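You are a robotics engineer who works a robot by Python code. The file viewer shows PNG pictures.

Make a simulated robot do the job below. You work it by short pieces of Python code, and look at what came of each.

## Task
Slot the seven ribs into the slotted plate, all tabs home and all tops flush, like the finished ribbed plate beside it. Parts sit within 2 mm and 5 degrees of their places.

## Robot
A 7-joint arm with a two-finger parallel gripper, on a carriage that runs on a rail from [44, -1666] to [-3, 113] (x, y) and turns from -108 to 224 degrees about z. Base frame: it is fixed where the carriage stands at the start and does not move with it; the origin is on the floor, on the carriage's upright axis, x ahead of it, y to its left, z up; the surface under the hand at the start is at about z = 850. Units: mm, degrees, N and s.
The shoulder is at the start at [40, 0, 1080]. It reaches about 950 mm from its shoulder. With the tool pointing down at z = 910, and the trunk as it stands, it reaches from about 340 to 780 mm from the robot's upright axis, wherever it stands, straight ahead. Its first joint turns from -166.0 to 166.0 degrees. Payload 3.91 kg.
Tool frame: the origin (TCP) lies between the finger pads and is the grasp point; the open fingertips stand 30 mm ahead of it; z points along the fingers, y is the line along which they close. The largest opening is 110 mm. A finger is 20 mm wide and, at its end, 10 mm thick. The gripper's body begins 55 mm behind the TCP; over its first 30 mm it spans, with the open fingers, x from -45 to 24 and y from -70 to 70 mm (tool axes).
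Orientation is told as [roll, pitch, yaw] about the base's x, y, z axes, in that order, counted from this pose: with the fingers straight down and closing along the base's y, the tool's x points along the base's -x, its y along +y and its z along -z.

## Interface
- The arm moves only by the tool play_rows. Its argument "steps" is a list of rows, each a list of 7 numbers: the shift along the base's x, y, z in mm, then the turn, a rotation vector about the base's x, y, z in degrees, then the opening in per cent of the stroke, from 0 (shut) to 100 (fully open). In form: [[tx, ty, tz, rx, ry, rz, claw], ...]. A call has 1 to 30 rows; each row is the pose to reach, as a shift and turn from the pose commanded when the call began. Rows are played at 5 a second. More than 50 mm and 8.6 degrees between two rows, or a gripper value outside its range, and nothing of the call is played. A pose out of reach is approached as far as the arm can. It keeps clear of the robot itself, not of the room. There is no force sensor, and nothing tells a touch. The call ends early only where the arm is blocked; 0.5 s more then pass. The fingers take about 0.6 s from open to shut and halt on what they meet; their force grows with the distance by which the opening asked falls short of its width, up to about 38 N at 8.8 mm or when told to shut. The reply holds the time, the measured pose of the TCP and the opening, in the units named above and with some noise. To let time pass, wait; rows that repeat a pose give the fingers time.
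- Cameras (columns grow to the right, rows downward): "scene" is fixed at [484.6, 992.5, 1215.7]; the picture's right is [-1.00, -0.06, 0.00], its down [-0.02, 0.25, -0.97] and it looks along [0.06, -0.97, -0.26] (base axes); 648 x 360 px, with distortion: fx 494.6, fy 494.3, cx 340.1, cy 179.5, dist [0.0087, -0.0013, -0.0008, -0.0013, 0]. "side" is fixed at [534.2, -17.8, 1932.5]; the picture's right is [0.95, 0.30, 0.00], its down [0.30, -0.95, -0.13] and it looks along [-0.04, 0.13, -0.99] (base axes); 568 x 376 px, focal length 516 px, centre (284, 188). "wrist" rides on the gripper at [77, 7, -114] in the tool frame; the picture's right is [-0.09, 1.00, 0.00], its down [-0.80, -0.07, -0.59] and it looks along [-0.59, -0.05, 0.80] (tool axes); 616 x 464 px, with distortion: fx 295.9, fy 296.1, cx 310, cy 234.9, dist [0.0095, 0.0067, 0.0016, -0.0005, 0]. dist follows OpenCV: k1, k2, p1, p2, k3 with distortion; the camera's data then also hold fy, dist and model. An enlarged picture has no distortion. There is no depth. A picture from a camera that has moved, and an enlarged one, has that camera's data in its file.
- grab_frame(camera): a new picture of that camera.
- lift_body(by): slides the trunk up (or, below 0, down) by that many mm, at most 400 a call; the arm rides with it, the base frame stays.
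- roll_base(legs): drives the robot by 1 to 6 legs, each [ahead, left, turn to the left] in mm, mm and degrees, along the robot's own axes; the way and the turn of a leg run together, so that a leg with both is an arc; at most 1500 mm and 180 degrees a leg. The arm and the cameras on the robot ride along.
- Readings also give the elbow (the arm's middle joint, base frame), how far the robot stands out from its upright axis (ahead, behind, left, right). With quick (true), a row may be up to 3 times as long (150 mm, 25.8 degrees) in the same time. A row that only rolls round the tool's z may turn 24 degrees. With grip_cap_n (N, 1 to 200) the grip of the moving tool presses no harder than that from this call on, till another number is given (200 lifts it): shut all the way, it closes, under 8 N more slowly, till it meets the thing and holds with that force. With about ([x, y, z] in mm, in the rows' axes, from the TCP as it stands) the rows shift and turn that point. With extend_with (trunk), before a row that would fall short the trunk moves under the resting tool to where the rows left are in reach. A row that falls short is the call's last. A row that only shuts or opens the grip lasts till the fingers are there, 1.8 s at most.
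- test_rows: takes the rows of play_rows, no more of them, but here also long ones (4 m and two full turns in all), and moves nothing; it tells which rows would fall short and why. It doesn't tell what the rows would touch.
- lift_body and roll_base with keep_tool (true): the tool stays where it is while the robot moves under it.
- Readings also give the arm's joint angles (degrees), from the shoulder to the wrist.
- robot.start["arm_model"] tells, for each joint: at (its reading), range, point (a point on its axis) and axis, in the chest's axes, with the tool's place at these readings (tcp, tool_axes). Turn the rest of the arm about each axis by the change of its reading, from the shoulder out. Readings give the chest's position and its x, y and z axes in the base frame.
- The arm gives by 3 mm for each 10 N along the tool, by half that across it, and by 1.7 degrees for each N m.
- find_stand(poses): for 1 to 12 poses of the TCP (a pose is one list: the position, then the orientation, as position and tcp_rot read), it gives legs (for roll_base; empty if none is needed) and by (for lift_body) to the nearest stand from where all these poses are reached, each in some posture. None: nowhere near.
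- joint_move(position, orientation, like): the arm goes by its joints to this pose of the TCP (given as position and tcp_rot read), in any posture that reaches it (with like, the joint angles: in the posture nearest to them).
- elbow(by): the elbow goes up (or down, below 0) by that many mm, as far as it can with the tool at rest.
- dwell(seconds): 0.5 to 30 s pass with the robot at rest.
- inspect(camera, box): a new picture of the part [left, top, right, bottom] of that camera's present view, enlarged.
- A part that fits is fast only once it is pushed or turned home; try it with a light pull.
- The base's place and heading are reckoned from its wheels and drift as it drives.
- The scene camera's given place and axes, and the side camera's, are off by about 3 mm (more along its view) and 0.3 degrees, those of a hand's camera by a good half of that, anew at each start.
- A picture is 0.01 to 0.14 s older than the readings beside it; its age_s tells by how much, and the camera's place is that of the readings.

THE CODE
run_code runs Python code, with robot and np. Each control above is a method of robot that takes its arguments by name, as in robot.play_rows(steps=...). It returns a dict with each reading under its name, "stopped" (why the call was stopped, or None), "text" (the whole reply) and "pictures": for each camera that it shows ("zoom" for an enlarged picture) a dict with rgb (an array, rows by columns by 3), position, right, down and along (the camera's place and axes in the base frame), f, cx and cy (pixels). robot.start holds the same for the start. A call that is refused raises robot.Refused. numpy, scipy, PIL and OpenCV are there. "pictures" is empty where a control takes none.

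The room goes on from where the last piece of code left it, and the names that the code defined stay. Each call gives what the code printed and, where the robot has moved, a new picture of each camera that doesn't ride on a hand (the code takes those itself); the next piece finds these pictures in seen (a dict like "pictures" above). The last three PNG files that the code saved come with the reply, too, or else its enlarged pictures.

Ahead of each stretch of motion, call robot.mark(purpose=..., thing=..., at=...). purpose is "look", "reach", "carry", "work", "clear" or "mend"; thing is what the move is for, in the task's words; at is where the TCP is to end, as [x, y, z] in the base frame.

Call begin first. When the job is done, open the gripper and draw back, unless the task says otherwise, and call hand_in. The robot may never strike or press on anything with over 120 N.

Request:
begin()

```text
The code runs in /workdir/runs/start0.
t: 0.0
position: [419.0, -202.2, 1140.6]
tcp_rot: [-0.1, 0.0, 0.0]
gripper_width: 110.0
joint angles: [-7.6, 8.8, -39.5, 106.2, 6.1, 67.1, -33.9]
elbow: [131.8, -15.3, 1449.9]
trunk travel left (down, up): [-525.0, 65.0]
robot x, y, heading: [0.8, -1.3, -0.3]
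stands out: [474.0, 209.0, 326.0, 1879.0]
chest position: [1.2, 0.2, 1079.6]
chest axes: [[1.0, 0.0, 0.0], [0.0, 1.0, 0.0], [0.0, 0.0, 1.0]]
at 0 s; pictures: scene, side
```

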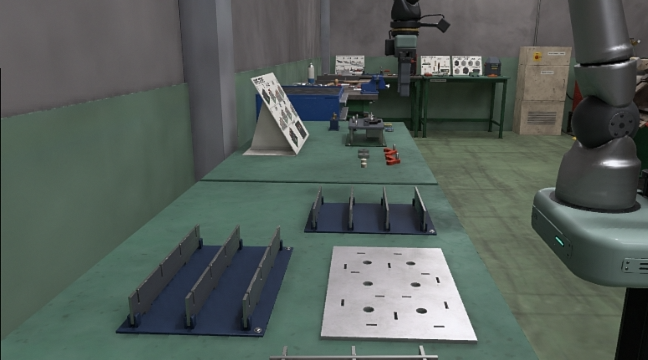

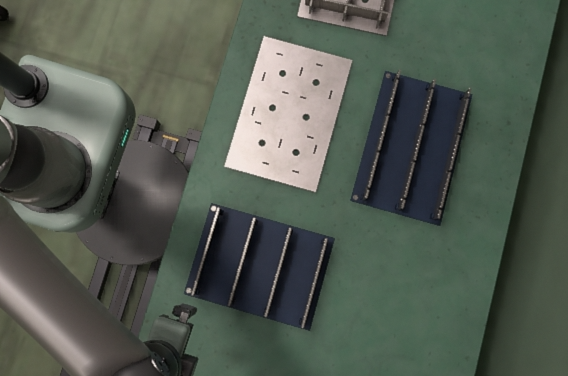

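```python
import json
from PIL import Image
print({k:v for k,v in robot.start.items() if k not in ('pictures',)})
for k,v in robot.start['pictures'].items():
    print(k,{a:b for a,b in v.items() if a!='rgb'})
def save(pic,name):
    Image.fromarray(np.asarray(pic['rgb']).astype(np.uint8)).save(name)
r=robot.inspect(camera='scene',box=[100,170,340,350])
print(r['text'])
print({a:b for a,b in r['pictures']['zoom'].items() if a!='rgb'}, r['pictures']['zoom']['rgb'].shape)
save(r['pictures']['zoom'],'a.png')
r=robot.inspect(camera='scene',box=[260,170,500,360])
save(r['pictures']['zoom'],'b.png')
r=robot.grab_frame(camera='wrist')
print(r['text'])
print({a:b for a,b in r['pictures']['wrist'].items() if a!='rgb'})
save(r['pictures']['wrist'],'c.png')
```

```text
{'stopped': None, 'text': 't: 0.0\nposition: [419.0, -202.2, 1140.6]\ntcp_rot: [-0.1, 0.0, 0.0]\ngripper_width: 110.0\njoint angles: [-7.6, 8.8, -39.5, 106.2, 6.1, 67.1, -33.9]\nelbow: [131.8, -15.3, 1449.9]\ntrunk travel left (down, up): [-525.0, 65.0]\nrobot x, y, heading: [0.8, -1.3, -0.3]\nstands out: [474.0, 209.0, 326.0, 1879.0]\nchest position: [1.2, 0.2, 1079.6]\nchest axes: [[1.0, 0.0, 0.0], [0.0, 1.0, 0.0], [0.0, 0.0, 1.0]]', 't': 0.0, 'position': [419.0, -202.2, 1140.6], 'tcp_rot': [-0.1, 0.0, 0.0], 'gripper_width': 110.0, 'joint angles': [-7.6, 8.8, -39.5, 106.2, 6.1, 67.1, -33.9], 'elbow': [131.8, -15.3, 1449.9], 'trunk travel left (down, up)': [-525.0, 65.0], 'robot x, y, heading': [0.8, -1.3, -0.3], 'stands out': [474.0, 209.0, 326.0, 1879.0], 'chest position': [1.2, 0.2, 1079.6], 'chest axes': [[1.0, 0.0, 0.0], [0.0, 1.0, 0.0], [0.0, 0.0, 1.0]], 'arm_model': {'at': [-7.63, 8.84, -39.48, 106.19, 6.09, 67.07, -33.9], 'range': [[-164.0, 164.0], [-84.0, 118.0], [-147.0, 147.0], [2.0, 147.0], [-164.0, 164.0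], [-115.0, 115.0], [-172.0, 172.0]], 'point': [[40.0, 0.0, -160.0], [40.0, 0.0, 0.0], [57.4, 2.3, 112.6], [129.6, -12.2, 371.0], [232.1, -76.2, 360.8], [419.3, -202.0, 265.5], [419.3, -202.0, 195.5]], 'axis': [[0.0, 0.0, -1.0], [-0.1328, 0.9911, 0.0], [0.1523, 0.0204, 0.9881], [0.5202, 0.8484, -0.0977], [0.7646, -0.5137, -0.3893], [0.5577, 0.8301, 0.0], [0.0002, -0.0001, -1.0]], 'slides': [False, False, False, False, False, False, False], 'tcp': [419.3, -202.0, 60.5], 'tool_axes': [[-1.0, 0.0, -0.0002], [0.0, 1.0, -0.0001], [0.0002, -0.0001, -1.0]]}}
scene {'position': array([ 484.6,  992.5, 1215.7]), 'right': array([-0.9982, -0.0597,  0.    ]), 'down': array([-0.0153,  0.2549, -0.9668]), 'along': array([ 0.0578, -0.9651, -0.2554]), 'f': 494.6, 'cx': 340.1, 'cy': 179.5, 'fy': 494.3, 'dist': array([ 0.0087, -0.0013, -0.0008, -0.0013,  0.    ]), 'model': 'radial', 'age_s': 0.039}
wrist {'position': array([ 343.4, -196.2, 1255. ]), 'right': array([8.740e-02, 9.962e-01, 3.000e-04]), 'down': array([ 0.801 , -0.0704,  0.5945]), 'along': array([ 0.5923, -0.0517, -0.8041]), 'f': 295.9, 'cx': 310.0, 'cy': 234.9, 'fy': 296.1, 'dist': array([ 0.0095,  0.0067,  0.0016, -0.0005,  0.    ]), 'model': 'radial', 'age_s': 0.028}
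side {'position': array([ 534.2,  -17.8, 1932.5]), 'right': array([0.9543, 0.2987, 0.    ]), 'down': array([ 0.2961, -0.9459, -0.1328]), 'along': array([-0.0397,  0.1268, -0.9911]), 'f': 516.5, 'cx': 284.0, 'cy': 188.0, 'age_s': 0.05}
1.99 times; it has an f, cx and cy of its own
{'position': array([ 484.6,  992.5, 1215.7]), 'right': array([-0.9982, -0.0597,  0.    ]), 'down': array([-0.0153,  0.2549, -0.9668]), 'along': array([ 0.0578, -0.9651, -0.2554]), 'f': 986.6, 'cx': 562.5, 'cy': 18.9, 'age_s': 0.039} (359, 648, 3)
taken
{'position': array([ 343.4, -196.2, 1255. ]), 'right': array([8.740e-02, 9.962e-01, 3.000e-04]), 'down': array([ 0.801 , -0.0704,  0.5945]), 'along': array([ 0.5923, -0.0517, -0.8041]), 'f': 295.9, 'cx': 310.0, 'cy': 234.9, 'fy': 296.1, 'dist': array([ 0.0095,  0.0067,  0.0016, -0.0005,  0.    ]), 'model': 'radial', 'age_s': 0.028}
at 0 s; pictures: a.png, b.png, c.png
```

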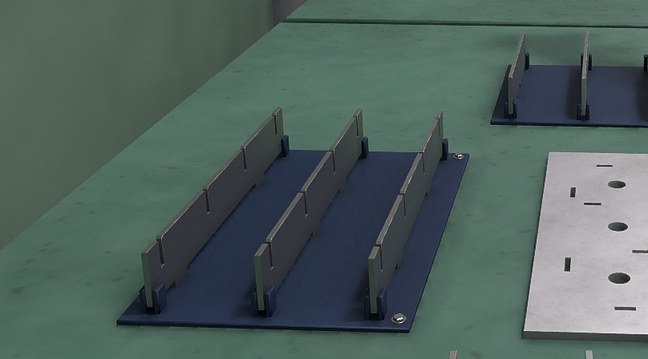

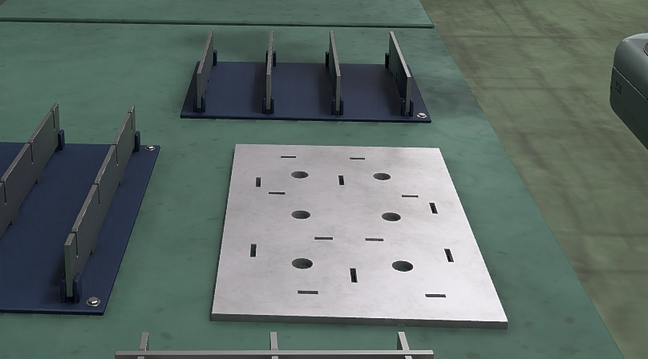

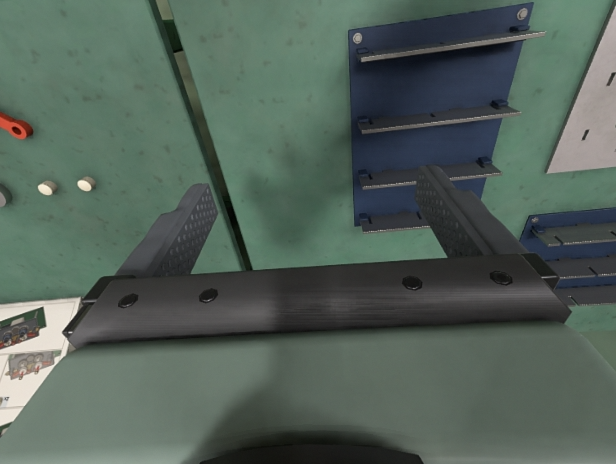

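```python
import cv2
Z={}
def zoom(cam,box,name=None):
    r=robot.inspect(camera=cam,box=box)
    p=r['pictures']['zoom']
    print(name,r['text'],p['rgb'].shape,p['f'],p['cx'],p['cy'])
    if name:
        Z[name]=p
        save(p,name+'.png')
    return p
zoom('side',[205,25,375,200],'s_plate')
zoom('side',[335,60,490,235],'s_long')
zoom('side',[175,190,345,340],'s_short')
```

```text
s_plate 2.15 times; it has an f, cx and cy of its own (376, 568, 3) 1109.8 271.1 350.2
s_long 2.15 times; it has an f, cx and cy of its own (376, 568, 3) 1109.8 7.9 275.0
s_short 2.51 times; it has an f, cx and cy of its own (376, 568, 3) 1294.8 344.2 -5.0
at 0 s; pictures: s_plate.png, s_long.png, s_short.png
```

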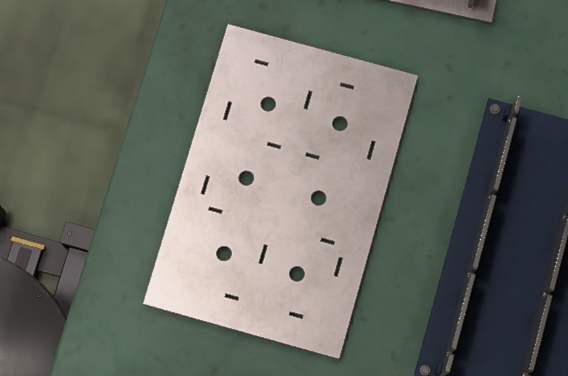

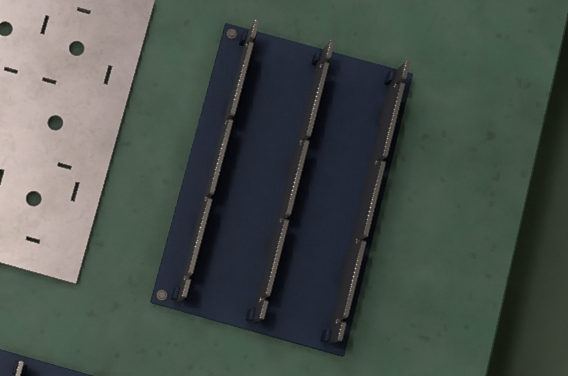

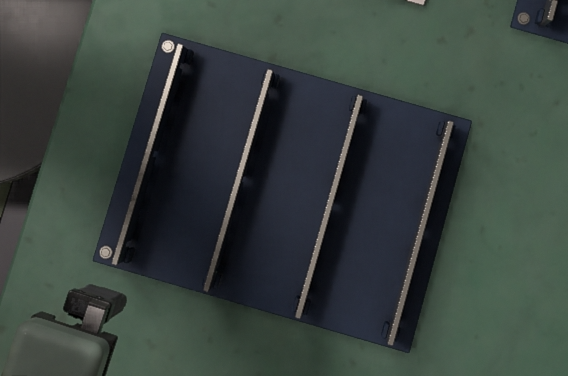

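```python
zoom('scene',[115,215,223,335],'c_l1')
zoom('scene',[170,215,300,335],'c_l2')
zoom('side',[285,0,405,60],'s_fin')
```

```text
c_l1 3.00 times; it has an f, cx and cy of its own (359, 648, 3) 1481.7 834.9 -106.5
c_l2 2.99 times; it has an f, cx and cy of its own (359, 648, 3) 1480.6 637.9 -106.4
s_fin 4.73 times; it has an f, cx and cy of its own (376, 568, 3) 2444.9 -4.7 889.9
at 0 s; pictures: c_l1.png, c_l2.png, s_fin.png
```

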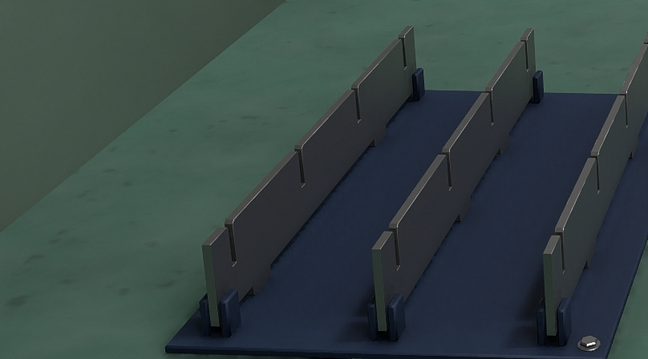

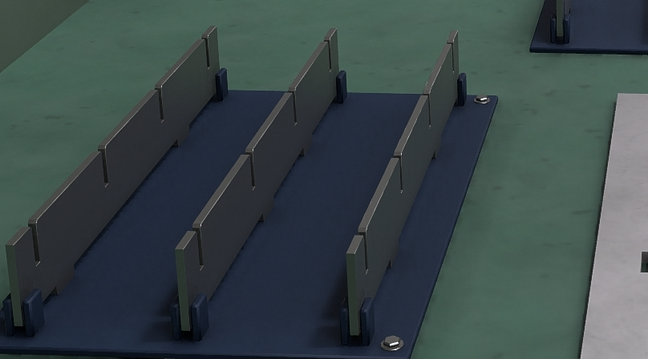

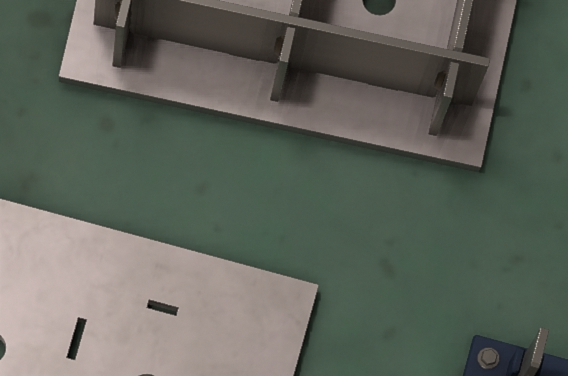

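```python
zoom('wrist',[345,0,555,130],'w_s1')
zoom('wrist',[345,100,555,240],'w_s2')
zoom('wrist',[505,200,616,320],'w_l')
```

```text
w_s1 2.96 times; it has an f, cx and cy of its own (462, 616, 3) 876.8 -103.5 692.3
w_s2 2.96 times; it has an f, cx and cy of its own (462, 616, 3) 876.1 -103.6 422.8
w_l 3.88 times; it has an f, cx and cy of its own (462, 616, 3) 1146.9 -591.8 135.5
at 0 s; pictures: w_s1.png, w_s2.png, w_l.png
```

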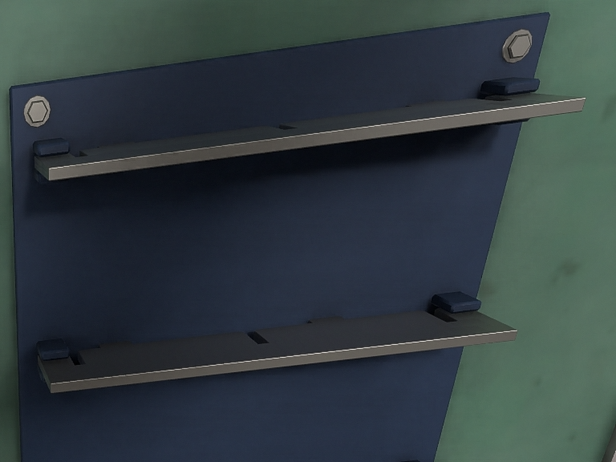

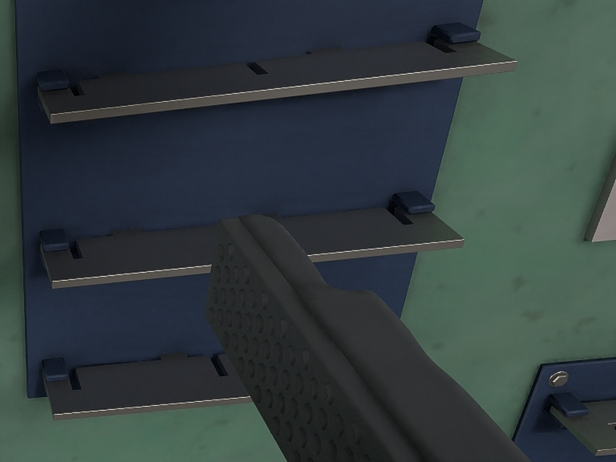

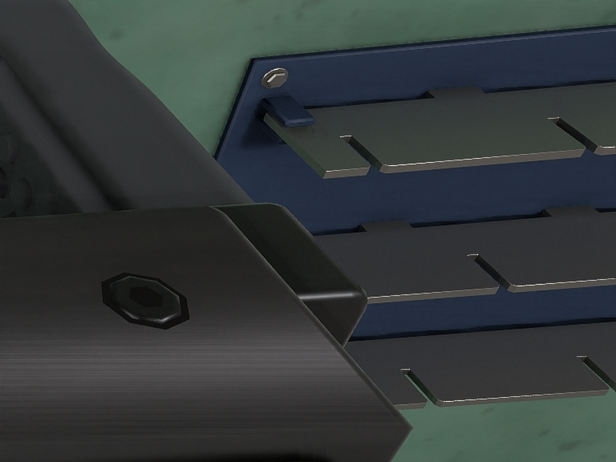

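```python
from scipy.spatial.transform import Rotation as Rot
from scipy.optimize import least_squares
def camR(p):
    return np.array([p['right'],p['down'],p['along']],float)
def proj(p,P):
    P=np.asarray(P,float)
    c=(P-np.asarray(p['position']))@camR(p).T
    x=c[...,0]/c[...,2]; y=c[...,1]/c[...,2]
    if 'dist' in p and p.get('dist') is not None:
        k1,k2,p1,p2,k3=p['dist']
        r2=x*x+y*y
        s=1+k1*r2+k2*r2*r2+k3*r2**3
        x,y=x*s+2*p1*x*y+p2*(r2+2*x*x), y*s+p1*(r2+2*y*y)+2*p2*x*y
    return np.stack([p['f']*x+p['cx'],p.get('fy',p['f'])*y+p['cy']],-1)
def ray(p,u,v):
    x=(u-p['cx'])/p['f']; y=(v-p['cy'])/p.get('fy',p['f'])
    if 'dist' in p and p.get('dist') is not None:
        x,y=cv2.undistortPoints(np.array([[[x,y]]],float),np.eye(3),np.array(p['dist'],float))[0,0]
    d=np.array([x,y,1.])@camR(p)
    return np.asarray(p['position'],float),d/np.linalg.norm(d)
def hit(p,u,v,z):
    o,d=ray(p,u,v); return o+d*(z-o[2])/d[2]
def hitplane(p,u,v,P0,n):
    o,d=ray(p,u,v); return o+d*np.dot(np.asarray(P0)-o,n)/np.dot(d,n)
def tri(obs):
    A=np.zeros((3,3));b=np.zeros(3)
    for p,u,v in obs:
        o,d=ray(p,u,v);M=np.eye(3)-np.outer(d,d);A+=M;b+=M@o
    X=np.linalg.solve(A,b)
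    return X,[np.round(proj(p,X)-[u,v],1) for p,u,v in obs]
def rect(pics,O,ex,ey,ru,rv,res,off=0.0):
    # mosaic on plane O+u*ex+v*ey ; image rows go with increasing v
    us=np.arange(ru[0],ru[1],res)+res/2; vs=np.arange(rv[0],rv[1],res)+res/2
    U,V=np.meshgrid(us,vs)
    P=np.asarray(O,float)+U[...,None]*np.asarray(ex,float)+V[...,None]*np.asarray(ey,float)
    acc=np.zeros(U.shape+(3,));w=np.zeros(U.shape)
    if isinstance(pics,dict): pics=[pics]
    for p in pics:
        uv=proj(p,P).astype(np.float32)-off
        h,wd=p['rgb'].shape[:2]
        m=(uv[...,0]>=1)&(uv[...,0]<wd-2)&(uv[...,1]>=1)&(uv[...,1]<h-2)
        im=cv2.remap(np.asarray(p['rgb']).astype(np.float32),uv[...,0],uv[...,1],cv2.INTER_CUBIC)
        acc+=im*m[...,None];w+=m
    return np.clip(acc/np.maximum(w,1)[...,None],0,255)
def tiles(cam,box,size):
    out=[]
    w,h=size
    nx=int(np.ceil((box[2]-box[0]-w)/(w*0.9)))+1; ny=int(np.ceil((box[3]-box[1]-h)/(h*0.9)))+1
    for x in np.linspace(box[0],max(box[0],box[2]-w),max(nx,1)):
        for y in np.linspace(box[1],max(box[1],box[3]-h),max(ny,1)):
            out.append(robot.inspect(camera=cam,box=[int(x),int(y),int(x+w),int(y+h)])['pictures']['zoom'])
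    return out
def saveim(im,name): Image.fromarray(np.clip(im,0,255).astype(np.uint8)).save(name)
T_side=tiles('side',[170,0,490,340],(95,63))
T_scene=tiles('scene',[105,175,490,360],(108,60))
print(len(T_side),len(T_scene),T_side[0]['f'],T_scene[0]['f'])
im=rect(T_side,[0,0,858],[1,0,0],[0,-1,0],(300,950),(-520,220),0.6)
saveim(im,'a.png')
im=rect(T_scene,[0,0,858],[1,0,0],[0,-1,0],(300,950),(-520,220),0.6)
saveim(im,'b.png')
```

```text
24 16 3082.8 2965.3
at 0 s; pictures: a.png, b.png
```

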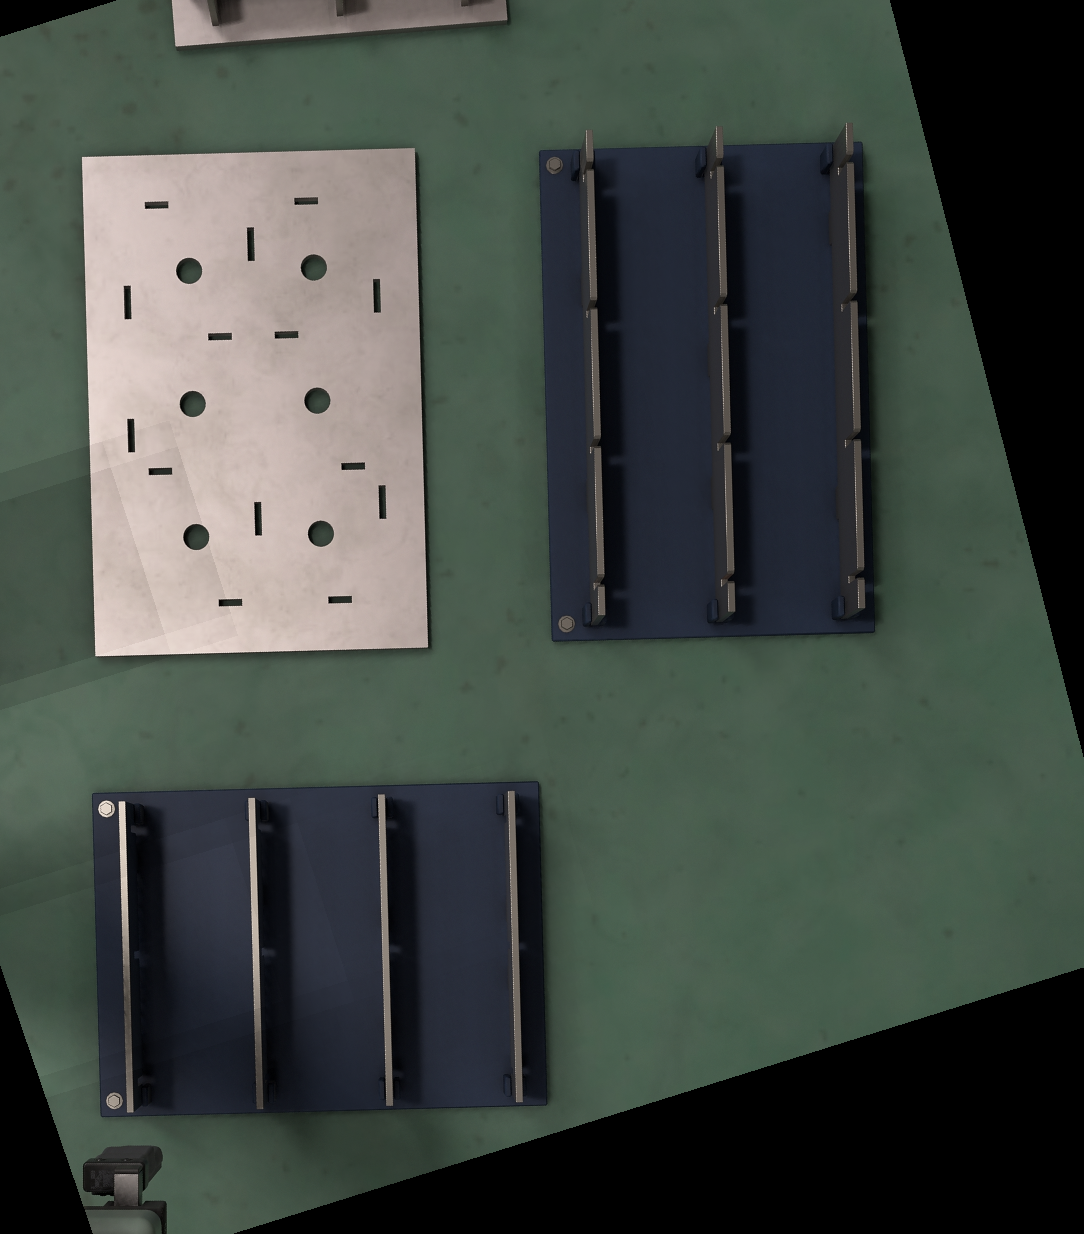

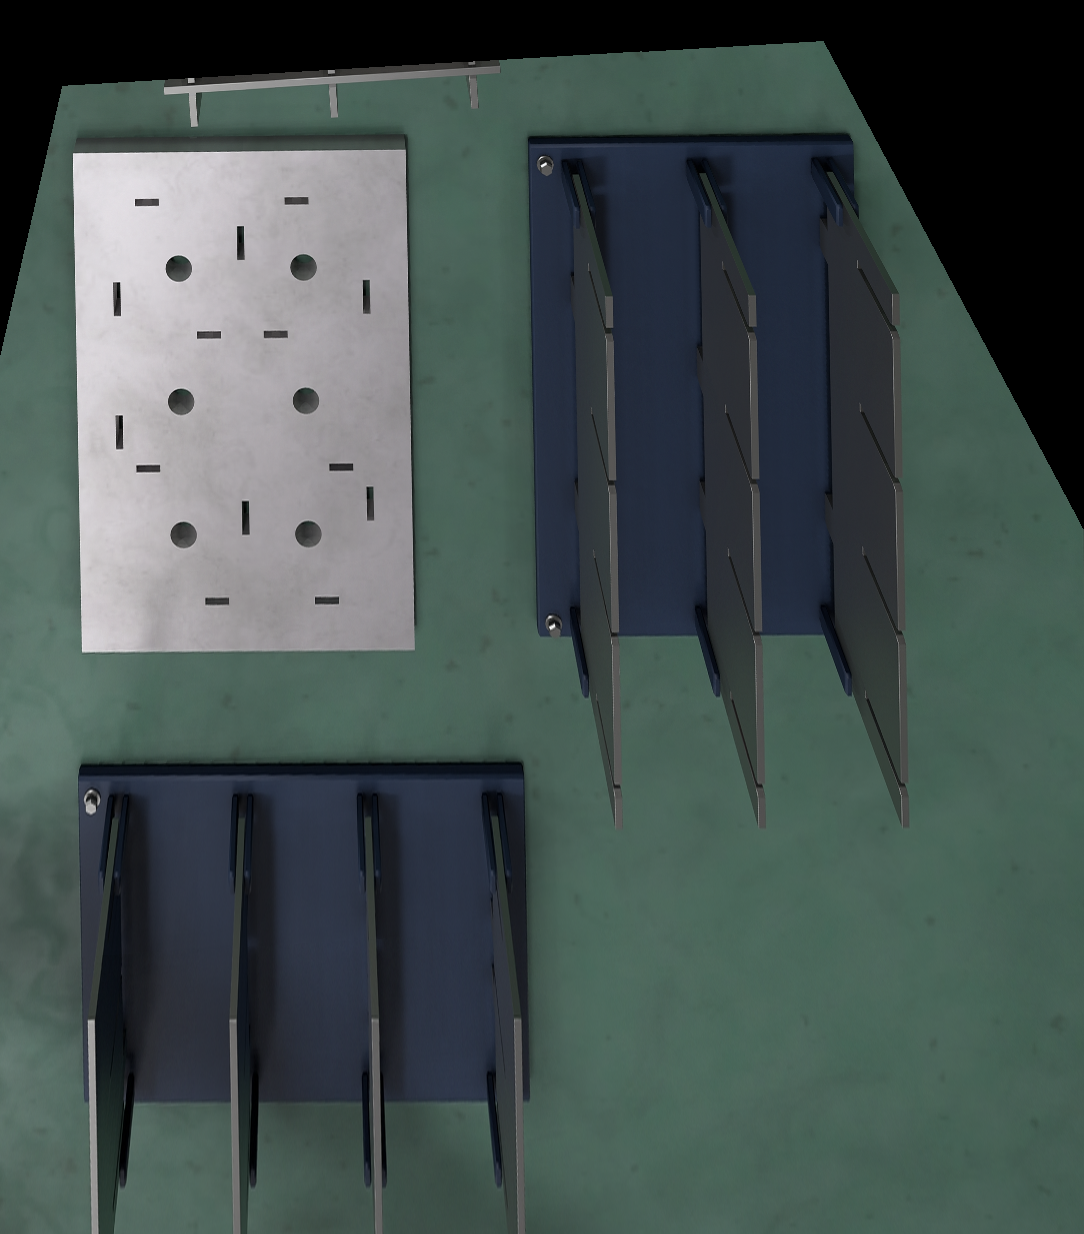

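```python
from scipy import ndimage as ndi
def blobs(im,res,x0,y0,thr=None):
    g=im.mean(2)
    bg=cv2.morphologyEx(g.astype(np.float32),cv2.MORPH_CLOSE,np.ones((int(22/res),)*2,np.uint8))
    rel=g/np.maximum(bg,1)
    m=(rel<0.72)&(bg>120)
    lab,n=ndi.label(m)
    out=[]
    for i in range(1,n+1):
        yy,xx=np.nonzero(lab==i)
        a=len(xx)*res*res
        if a<30 or a>260: continue
        r=cv2.minAreaRect(np.stack([xx,yy],1).astype(np.float32))
        out.append((x0+(xx.mean()+.5)*res,y0-(yy.mean()+.5)*res,a,np.sqrt(12*xx.var())*res,np.sqrt(12*yy.var())*res))
    return np.array(out)
res=0.15
ims=rect(T_side,[0,0,858],[1,0,0],[0,-1,0],(335,570),(-445,-115),res)
bs=blobs(ims,res,335,445); print(np.round(bs,2))
imc=rect(T_scene,[0,0,858],[1,0,0],[0,-1,0],(335,570),(-445,-115),res)
bc=blobs(imc,res,335,445); print(np.round(bc,2))
saveim(ims[:1100],'a.png')
```

```text
[[483.71 399.35  62.53  14.29   4.37]
 [393.94 396.93  62.44  14.31   4.38]
 [450.48 373.48  88.92   4.4   20.32]
 [488.27 359.5  197.1   13.72  13.72]
 [413.48 357.49 196.94  13.7   13.73]
 [526.16 342.54  88.52   4.38  20.31]
 [376.56 338.51  88.49   4.39  20.3 ]
 [471.91 319.1   62.6   14.33   4.38]
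 [432.   318.03  62.64  14.31   4.38]
 [490.39 279.61 196.88  13.7   13.73]
 [415.61 277.62 196.7   13.67  13.74]
 [378.71 258.66  88.2    4.38  20.29]
 [511.93 240.24  62.98  14.35   4.4 ]
 [396.27 237.15  62.37  14.29   4.38]
 [529.45 218.77  88.58   4.39  20.31]
 [454.88 208.77  88.7    4.4   20.29]
 [492.54 199.78 196.72  13.69  13.72]
 [417.76 197.78 196.47  13.68  13.72]
 [504.07 160.17  62.5   14.29   4.39]
 [438.28 158.4   62.3   14.26   4.39]
 [428.38 128.    36.79 136.55   3.69]]
[[416.69 436.45  61.88   4.05  15.29]
 [477.91 399.49  64.55  14.45   4.48]
 [388.08 398.52  63.61  14.36   4.42]
 [444.39 374.15  91.1    4.46  20.44]
 [482.1  359.56 199.35  13.79  13.81]
 [407.26 358.82 198.88  13.76  13.8 ]
 [519.91 341.93  89.53   4.41  20.39]
 [370.23 340.49  90.99   4.46  20.45]
 [465.35 319.38  63.76  14.41   4.43]
 [425.41 319.01  64.4   14.41   4.47]
 [483.56 279.55 198.36  13.76  13.76]
 [408.71 278.91 198.72  13.73  13.82]
 [371.68 260.61  91.35   4.46  20.49]
 [504.84 239.68  65.27  14.38   4.53]
 [389.02 238.81  65.63  14.35   4.56]
 [522.17 217.85  88.49   4.37  20.4 ]
 [447.41 209.29  91.58   4.47  20.49]
 [485.01 199.57 197.82  13.73  13.76]
 [410.16 199.02 198.49  13.76  13.78]
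 [496.23 159.65  65.56  14.38   4.56]
 [430.37 159.2   64.28  14.32   4.47]]
at 0 s; pictures: a.png
```

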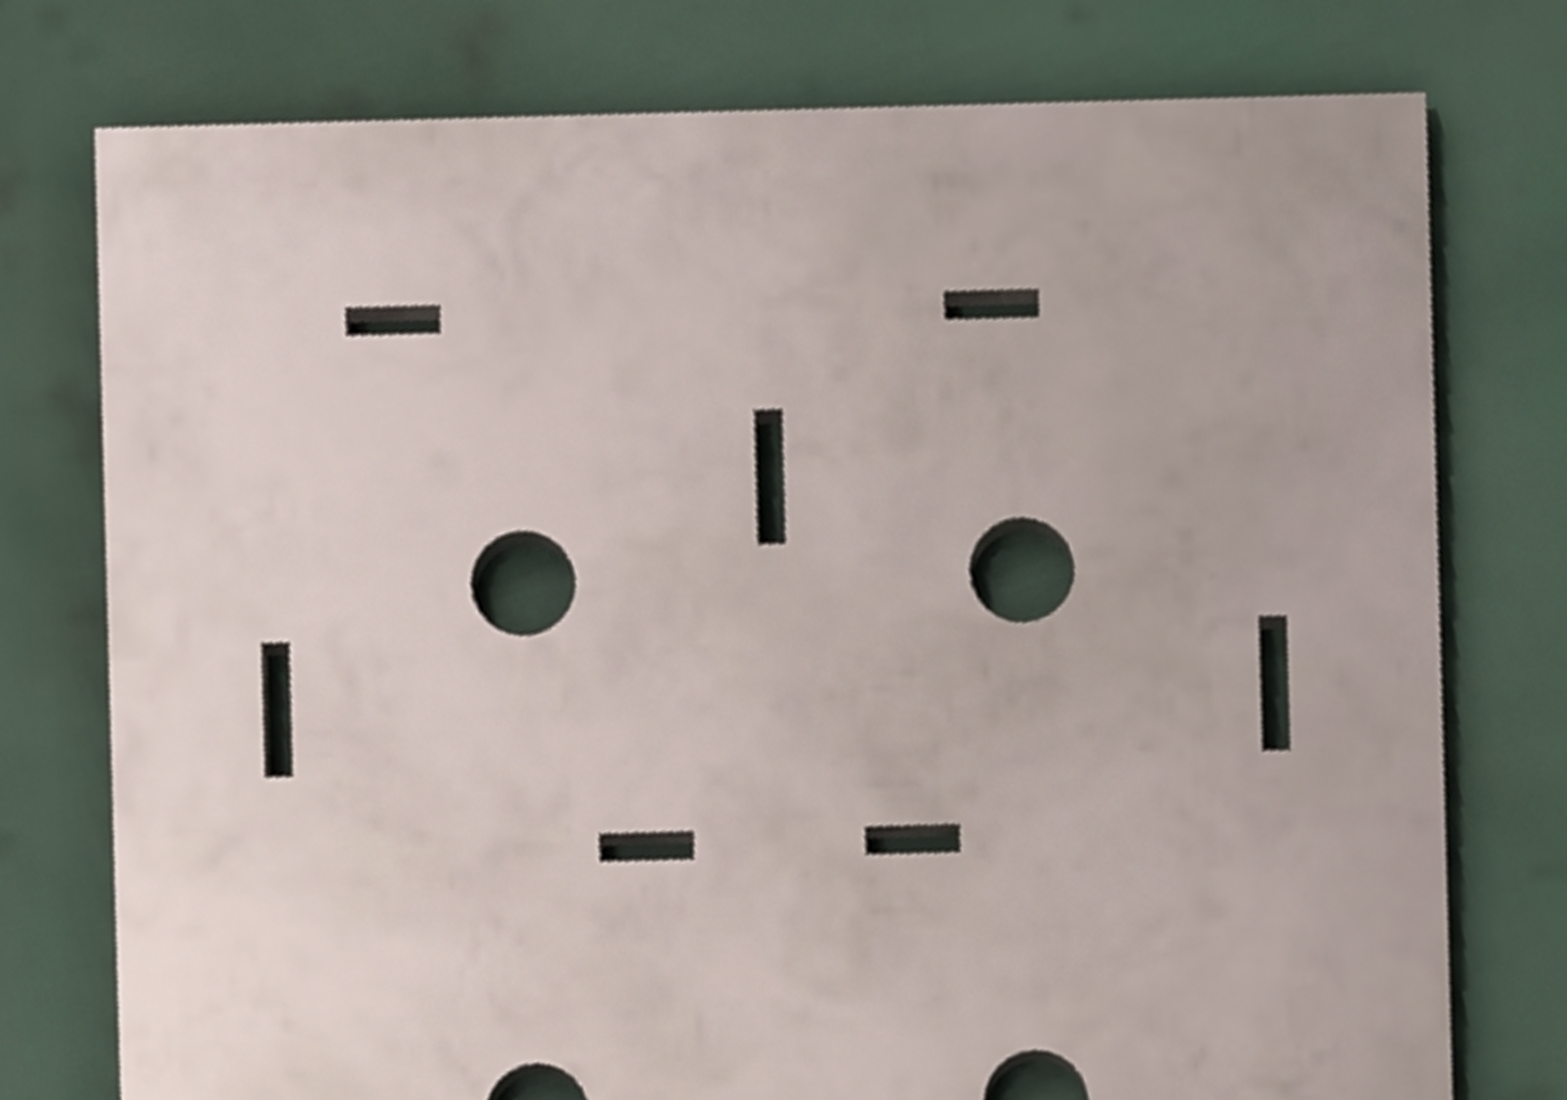

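```python
bs=bs[:20]; bc=bc[1:]
def fit2d(A,B,scale=False):
    ca,cb=A.mean(0),B.mean(0)
    a=(A-ca)@[1,1j]; b=(B-cb)@[1,1j]
    k=(np.conj(a)*b).sum()/(abs(a)**2).sum()
    s=abs(k); th=np.angle(k)
    R=np.array([[np.cos(th),-np.sin(th)],[np.sin(th),np.cos(th)]])*(s if scale else 1)
    t=cb-R@ca
    return t,np.degrees(th),s,B-(A@R.T+t)
holes_i=[3,4,9,10,16,17]
H=np.array([[37.5,80],[-37.5,80],[37.5,0],[-37.5,0],[37.5,-80],[-37.5,-80]])
for b in (bs,bc):
    t,th,s,r=fit2d(H,b[holes_i,:2],True); print(t,th,s,np.abs(r).max())
    R=Rot.from_euler('z',th,degrees=True).as_matrix()[:2,:2]
    print(np.round((b[:,:2]-t)@R/s,1).tolist())
# rib tops
im=rect(T_side,[0,0,905],[1,0,0],[0,-1,0],(620,830),(-450,-120),0.25); saveim(im,'a.png')
im=rect(T_scene,[0,0,905],[1,0,0],[0,-1,0],(620,830),(-450,-120),0.25); saveim(im,'b.png')
```

```text
[453.00939167 278.63146366] 1.5320041157669548 0.9983257580413754 0.03860841688117489
[[34.0, 120.1], [-56.0, 120.0], [0.0, 95.0], [37.5, 80.0], [-37.5, 80.0], [75.0, 62.0], [-74.9, 62.0], [20.0, 40.0], [-20.0, 40.0], [37.5, -0.0], [-37.5, -0.0], [-74.9, -18.0], [58.0, -40.0], [-57.9, -40.0], [74.9, -62.0], [0.0, -70.0], [37.5, -80.0], [-37.5, -80.0], [48.0, -120.0], [-18.0, -120.0]]
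[446.13237607 279.23928949] 0.903876086252776 0.9991159554103479 0.3365541816318398
[[33.7, 119.8], [-56.2, 120.3], [-0.2, 95.0], [37.3, 79.8], [-37.6, 80.3], [74.8, 61.6], [-75.0, 62.5], [19.9, 39.9], [-20.1, 40.1], [37.5, -0.3], [-37.5, 0.3], [-74.8, -17.5], [58.1, -40.5], [-57.8, -39.6], [75.1, -62.6], [0.2, -70.0], [37.6, -80.3], [-37.3, -79.7], [48.2, -120.5], [-17.7, -119.9]]
at 0 s; pictures: a.png, b.png
```

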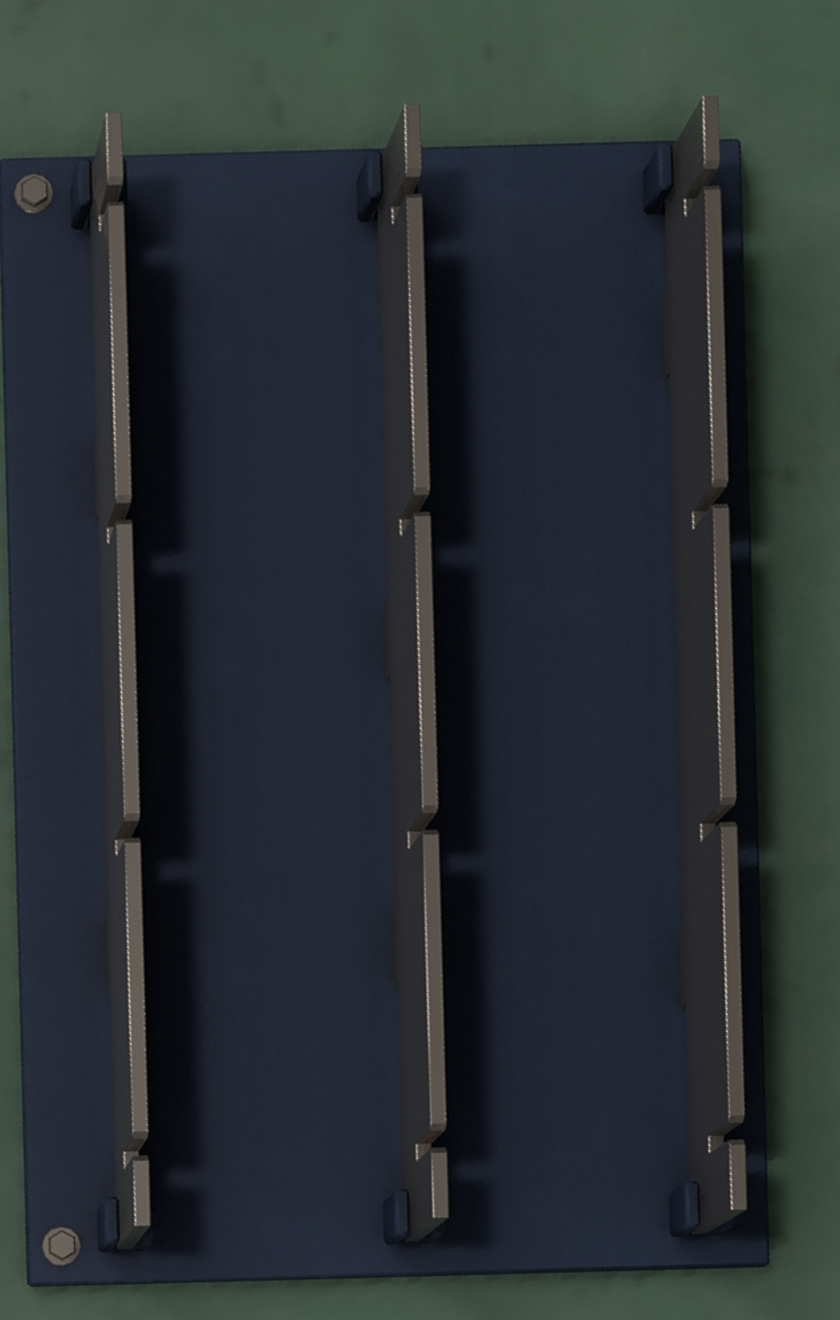

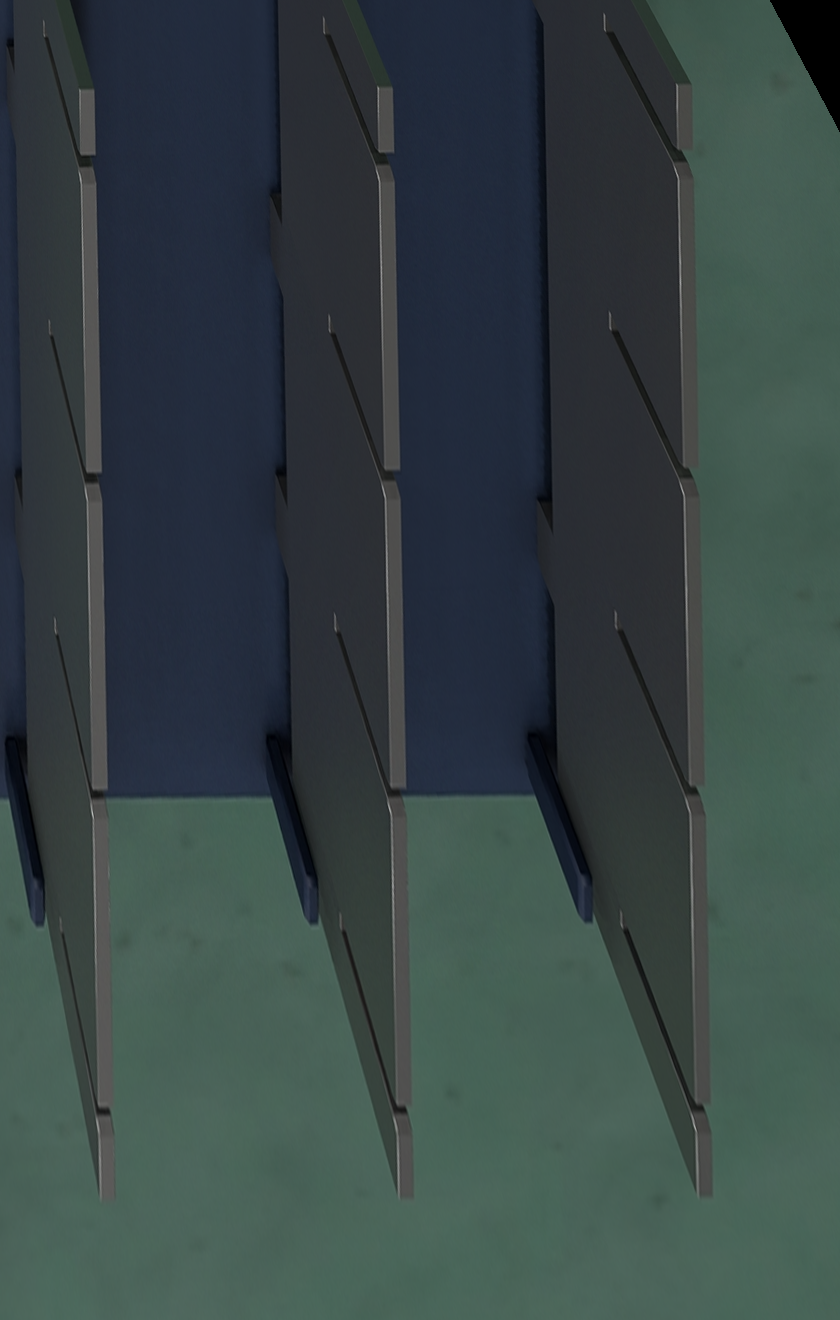

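```python
PAT=np.array([[34,120],[-56,120],[0,95],[37.5,80],[-37.5,80],[75,62],[-75,62],[20,40],[-20,40],[37.5,0],[-37.5,0],[-75,-18],[58,-40],[-58,-40],[75,-62],[0,-70],[37.5,-80],[-37.5,-80],[48,-120],[-18,-120]],float)
def Rz(d): return Rot.from_euler('z',d,degrees=True).as_matrix()
PL={'o':np.array([450.,279.,858.]),'th':1.3}
def p2w(u,v,w=0,PLx=None):
    q=PLx or PL
    return q['o']+Rz(q['th'])@np.array([u,v,w],float)
def corr(p,c):
    q=dict(p); R=Rot.from_rotvec(np.radians(c[3:6])).as_matrix()
    q['position']=np.asarray(p['position'])+c[:3]
    for k in ('right','down','along'): q[k]=R@np.asarray(p[k])
    return q
def ortho(p):
    q=dict(p); U,S,Vt=np.linalg.svd(camR(p)); M=U@Vt
    q['right'],q['down'],q['along']=M; return q
CC={}
for name,T,b in (('side',T_side,bs),('scene',T_scene,bc)):
    p=T[0]
    uv=proj(p,np.c_[b[:,:2],np.full(20,858.)])
    W=np.array([p2w(*a) for a in PAT])
    f=lambda c: np.r_[(proj(corr(p,c),W)-uv).ravel()/0.15,c[:3]/5,c[3:]/0.4]
    s=least_squares(f,np.zeros(6)); CC[name]=s.x
    print(name,np.round(s.x,2),np.round(np.abs(s.fun[:40]*.15).max(),2),np.round((s.fun[:40]*.15).std(),2))
TS=[corr(p,CC['side']) for p in T_side]; TC=[corr(p,CC['scene']) for p in T_scene]
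ex,ey=Rz(PL['th'])[:,0],Rz(PL['th'])[:,1]
for z in (45,):
    a=rect(TS,p2w(0,0,z),ex,-ey,(170,370),(-160,160),0.25)
    b=rect(TC,p2w(0,0,z),ex,-ey,(170,370),(-160,160),0.25)
    saveim(np.hstack([a,b]),'a.png')
```

```text
side [-2.78  2.66  3.32 -0.17  0.06 -0.22] 0.06 0.02
scene [2.5  0.74 0.44 0.01 0.28 0.25] 0.18 0.06
at 0 s; pictures: a.png
```

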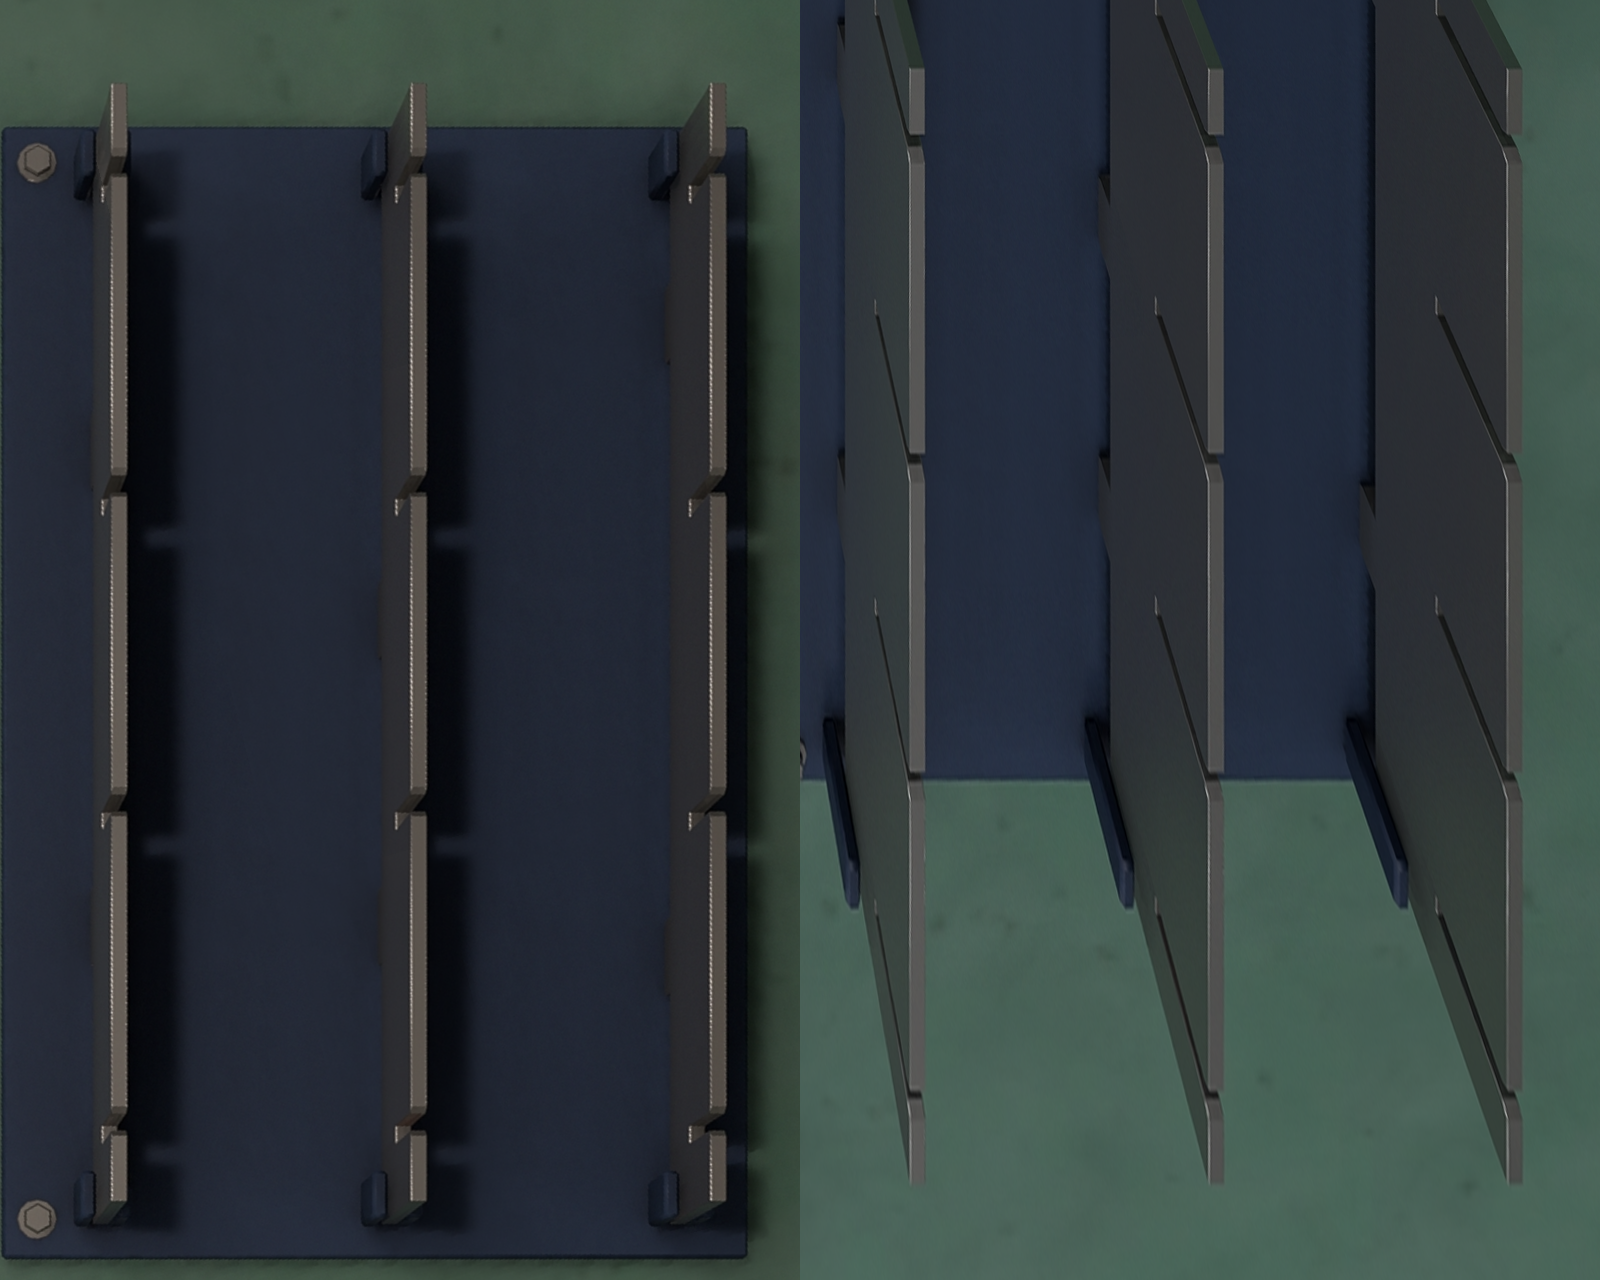

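```python
ez=np.array([0,0,1.])
ims_=[]
for u in (198,273,348):
    a=rect(TC,p2w(u,0,0),ey,-ez,(-150,150),(-50,12),0.2)
    a=np.clip(a*2.2,0,255)
    for v in range(-140,141,20):
        cv2.putText(a,str(v),(int((v+150)/.2)-12,14),0,0.45,(255,255,0),1); cv2.line(a,(int((v+150)/.2),16),(int((v+150)/.2),26),(255,255,0),1)
    ims_.append(a)
saveim(np.vstack(ims_),'a.png')
a=rect(TS,p2w(0,0,43.5),ex,-ey,(-120,190),(220,440),0.25)
saveim(a,'b.png')
a=rect(TC,p2w(0,0,43.5),ex,-ey,(-120,190),(220,440),0.25)
saveim(a,'c.png')
```

```text
at 0 s; pictures: a.png, b.png, c.png
```

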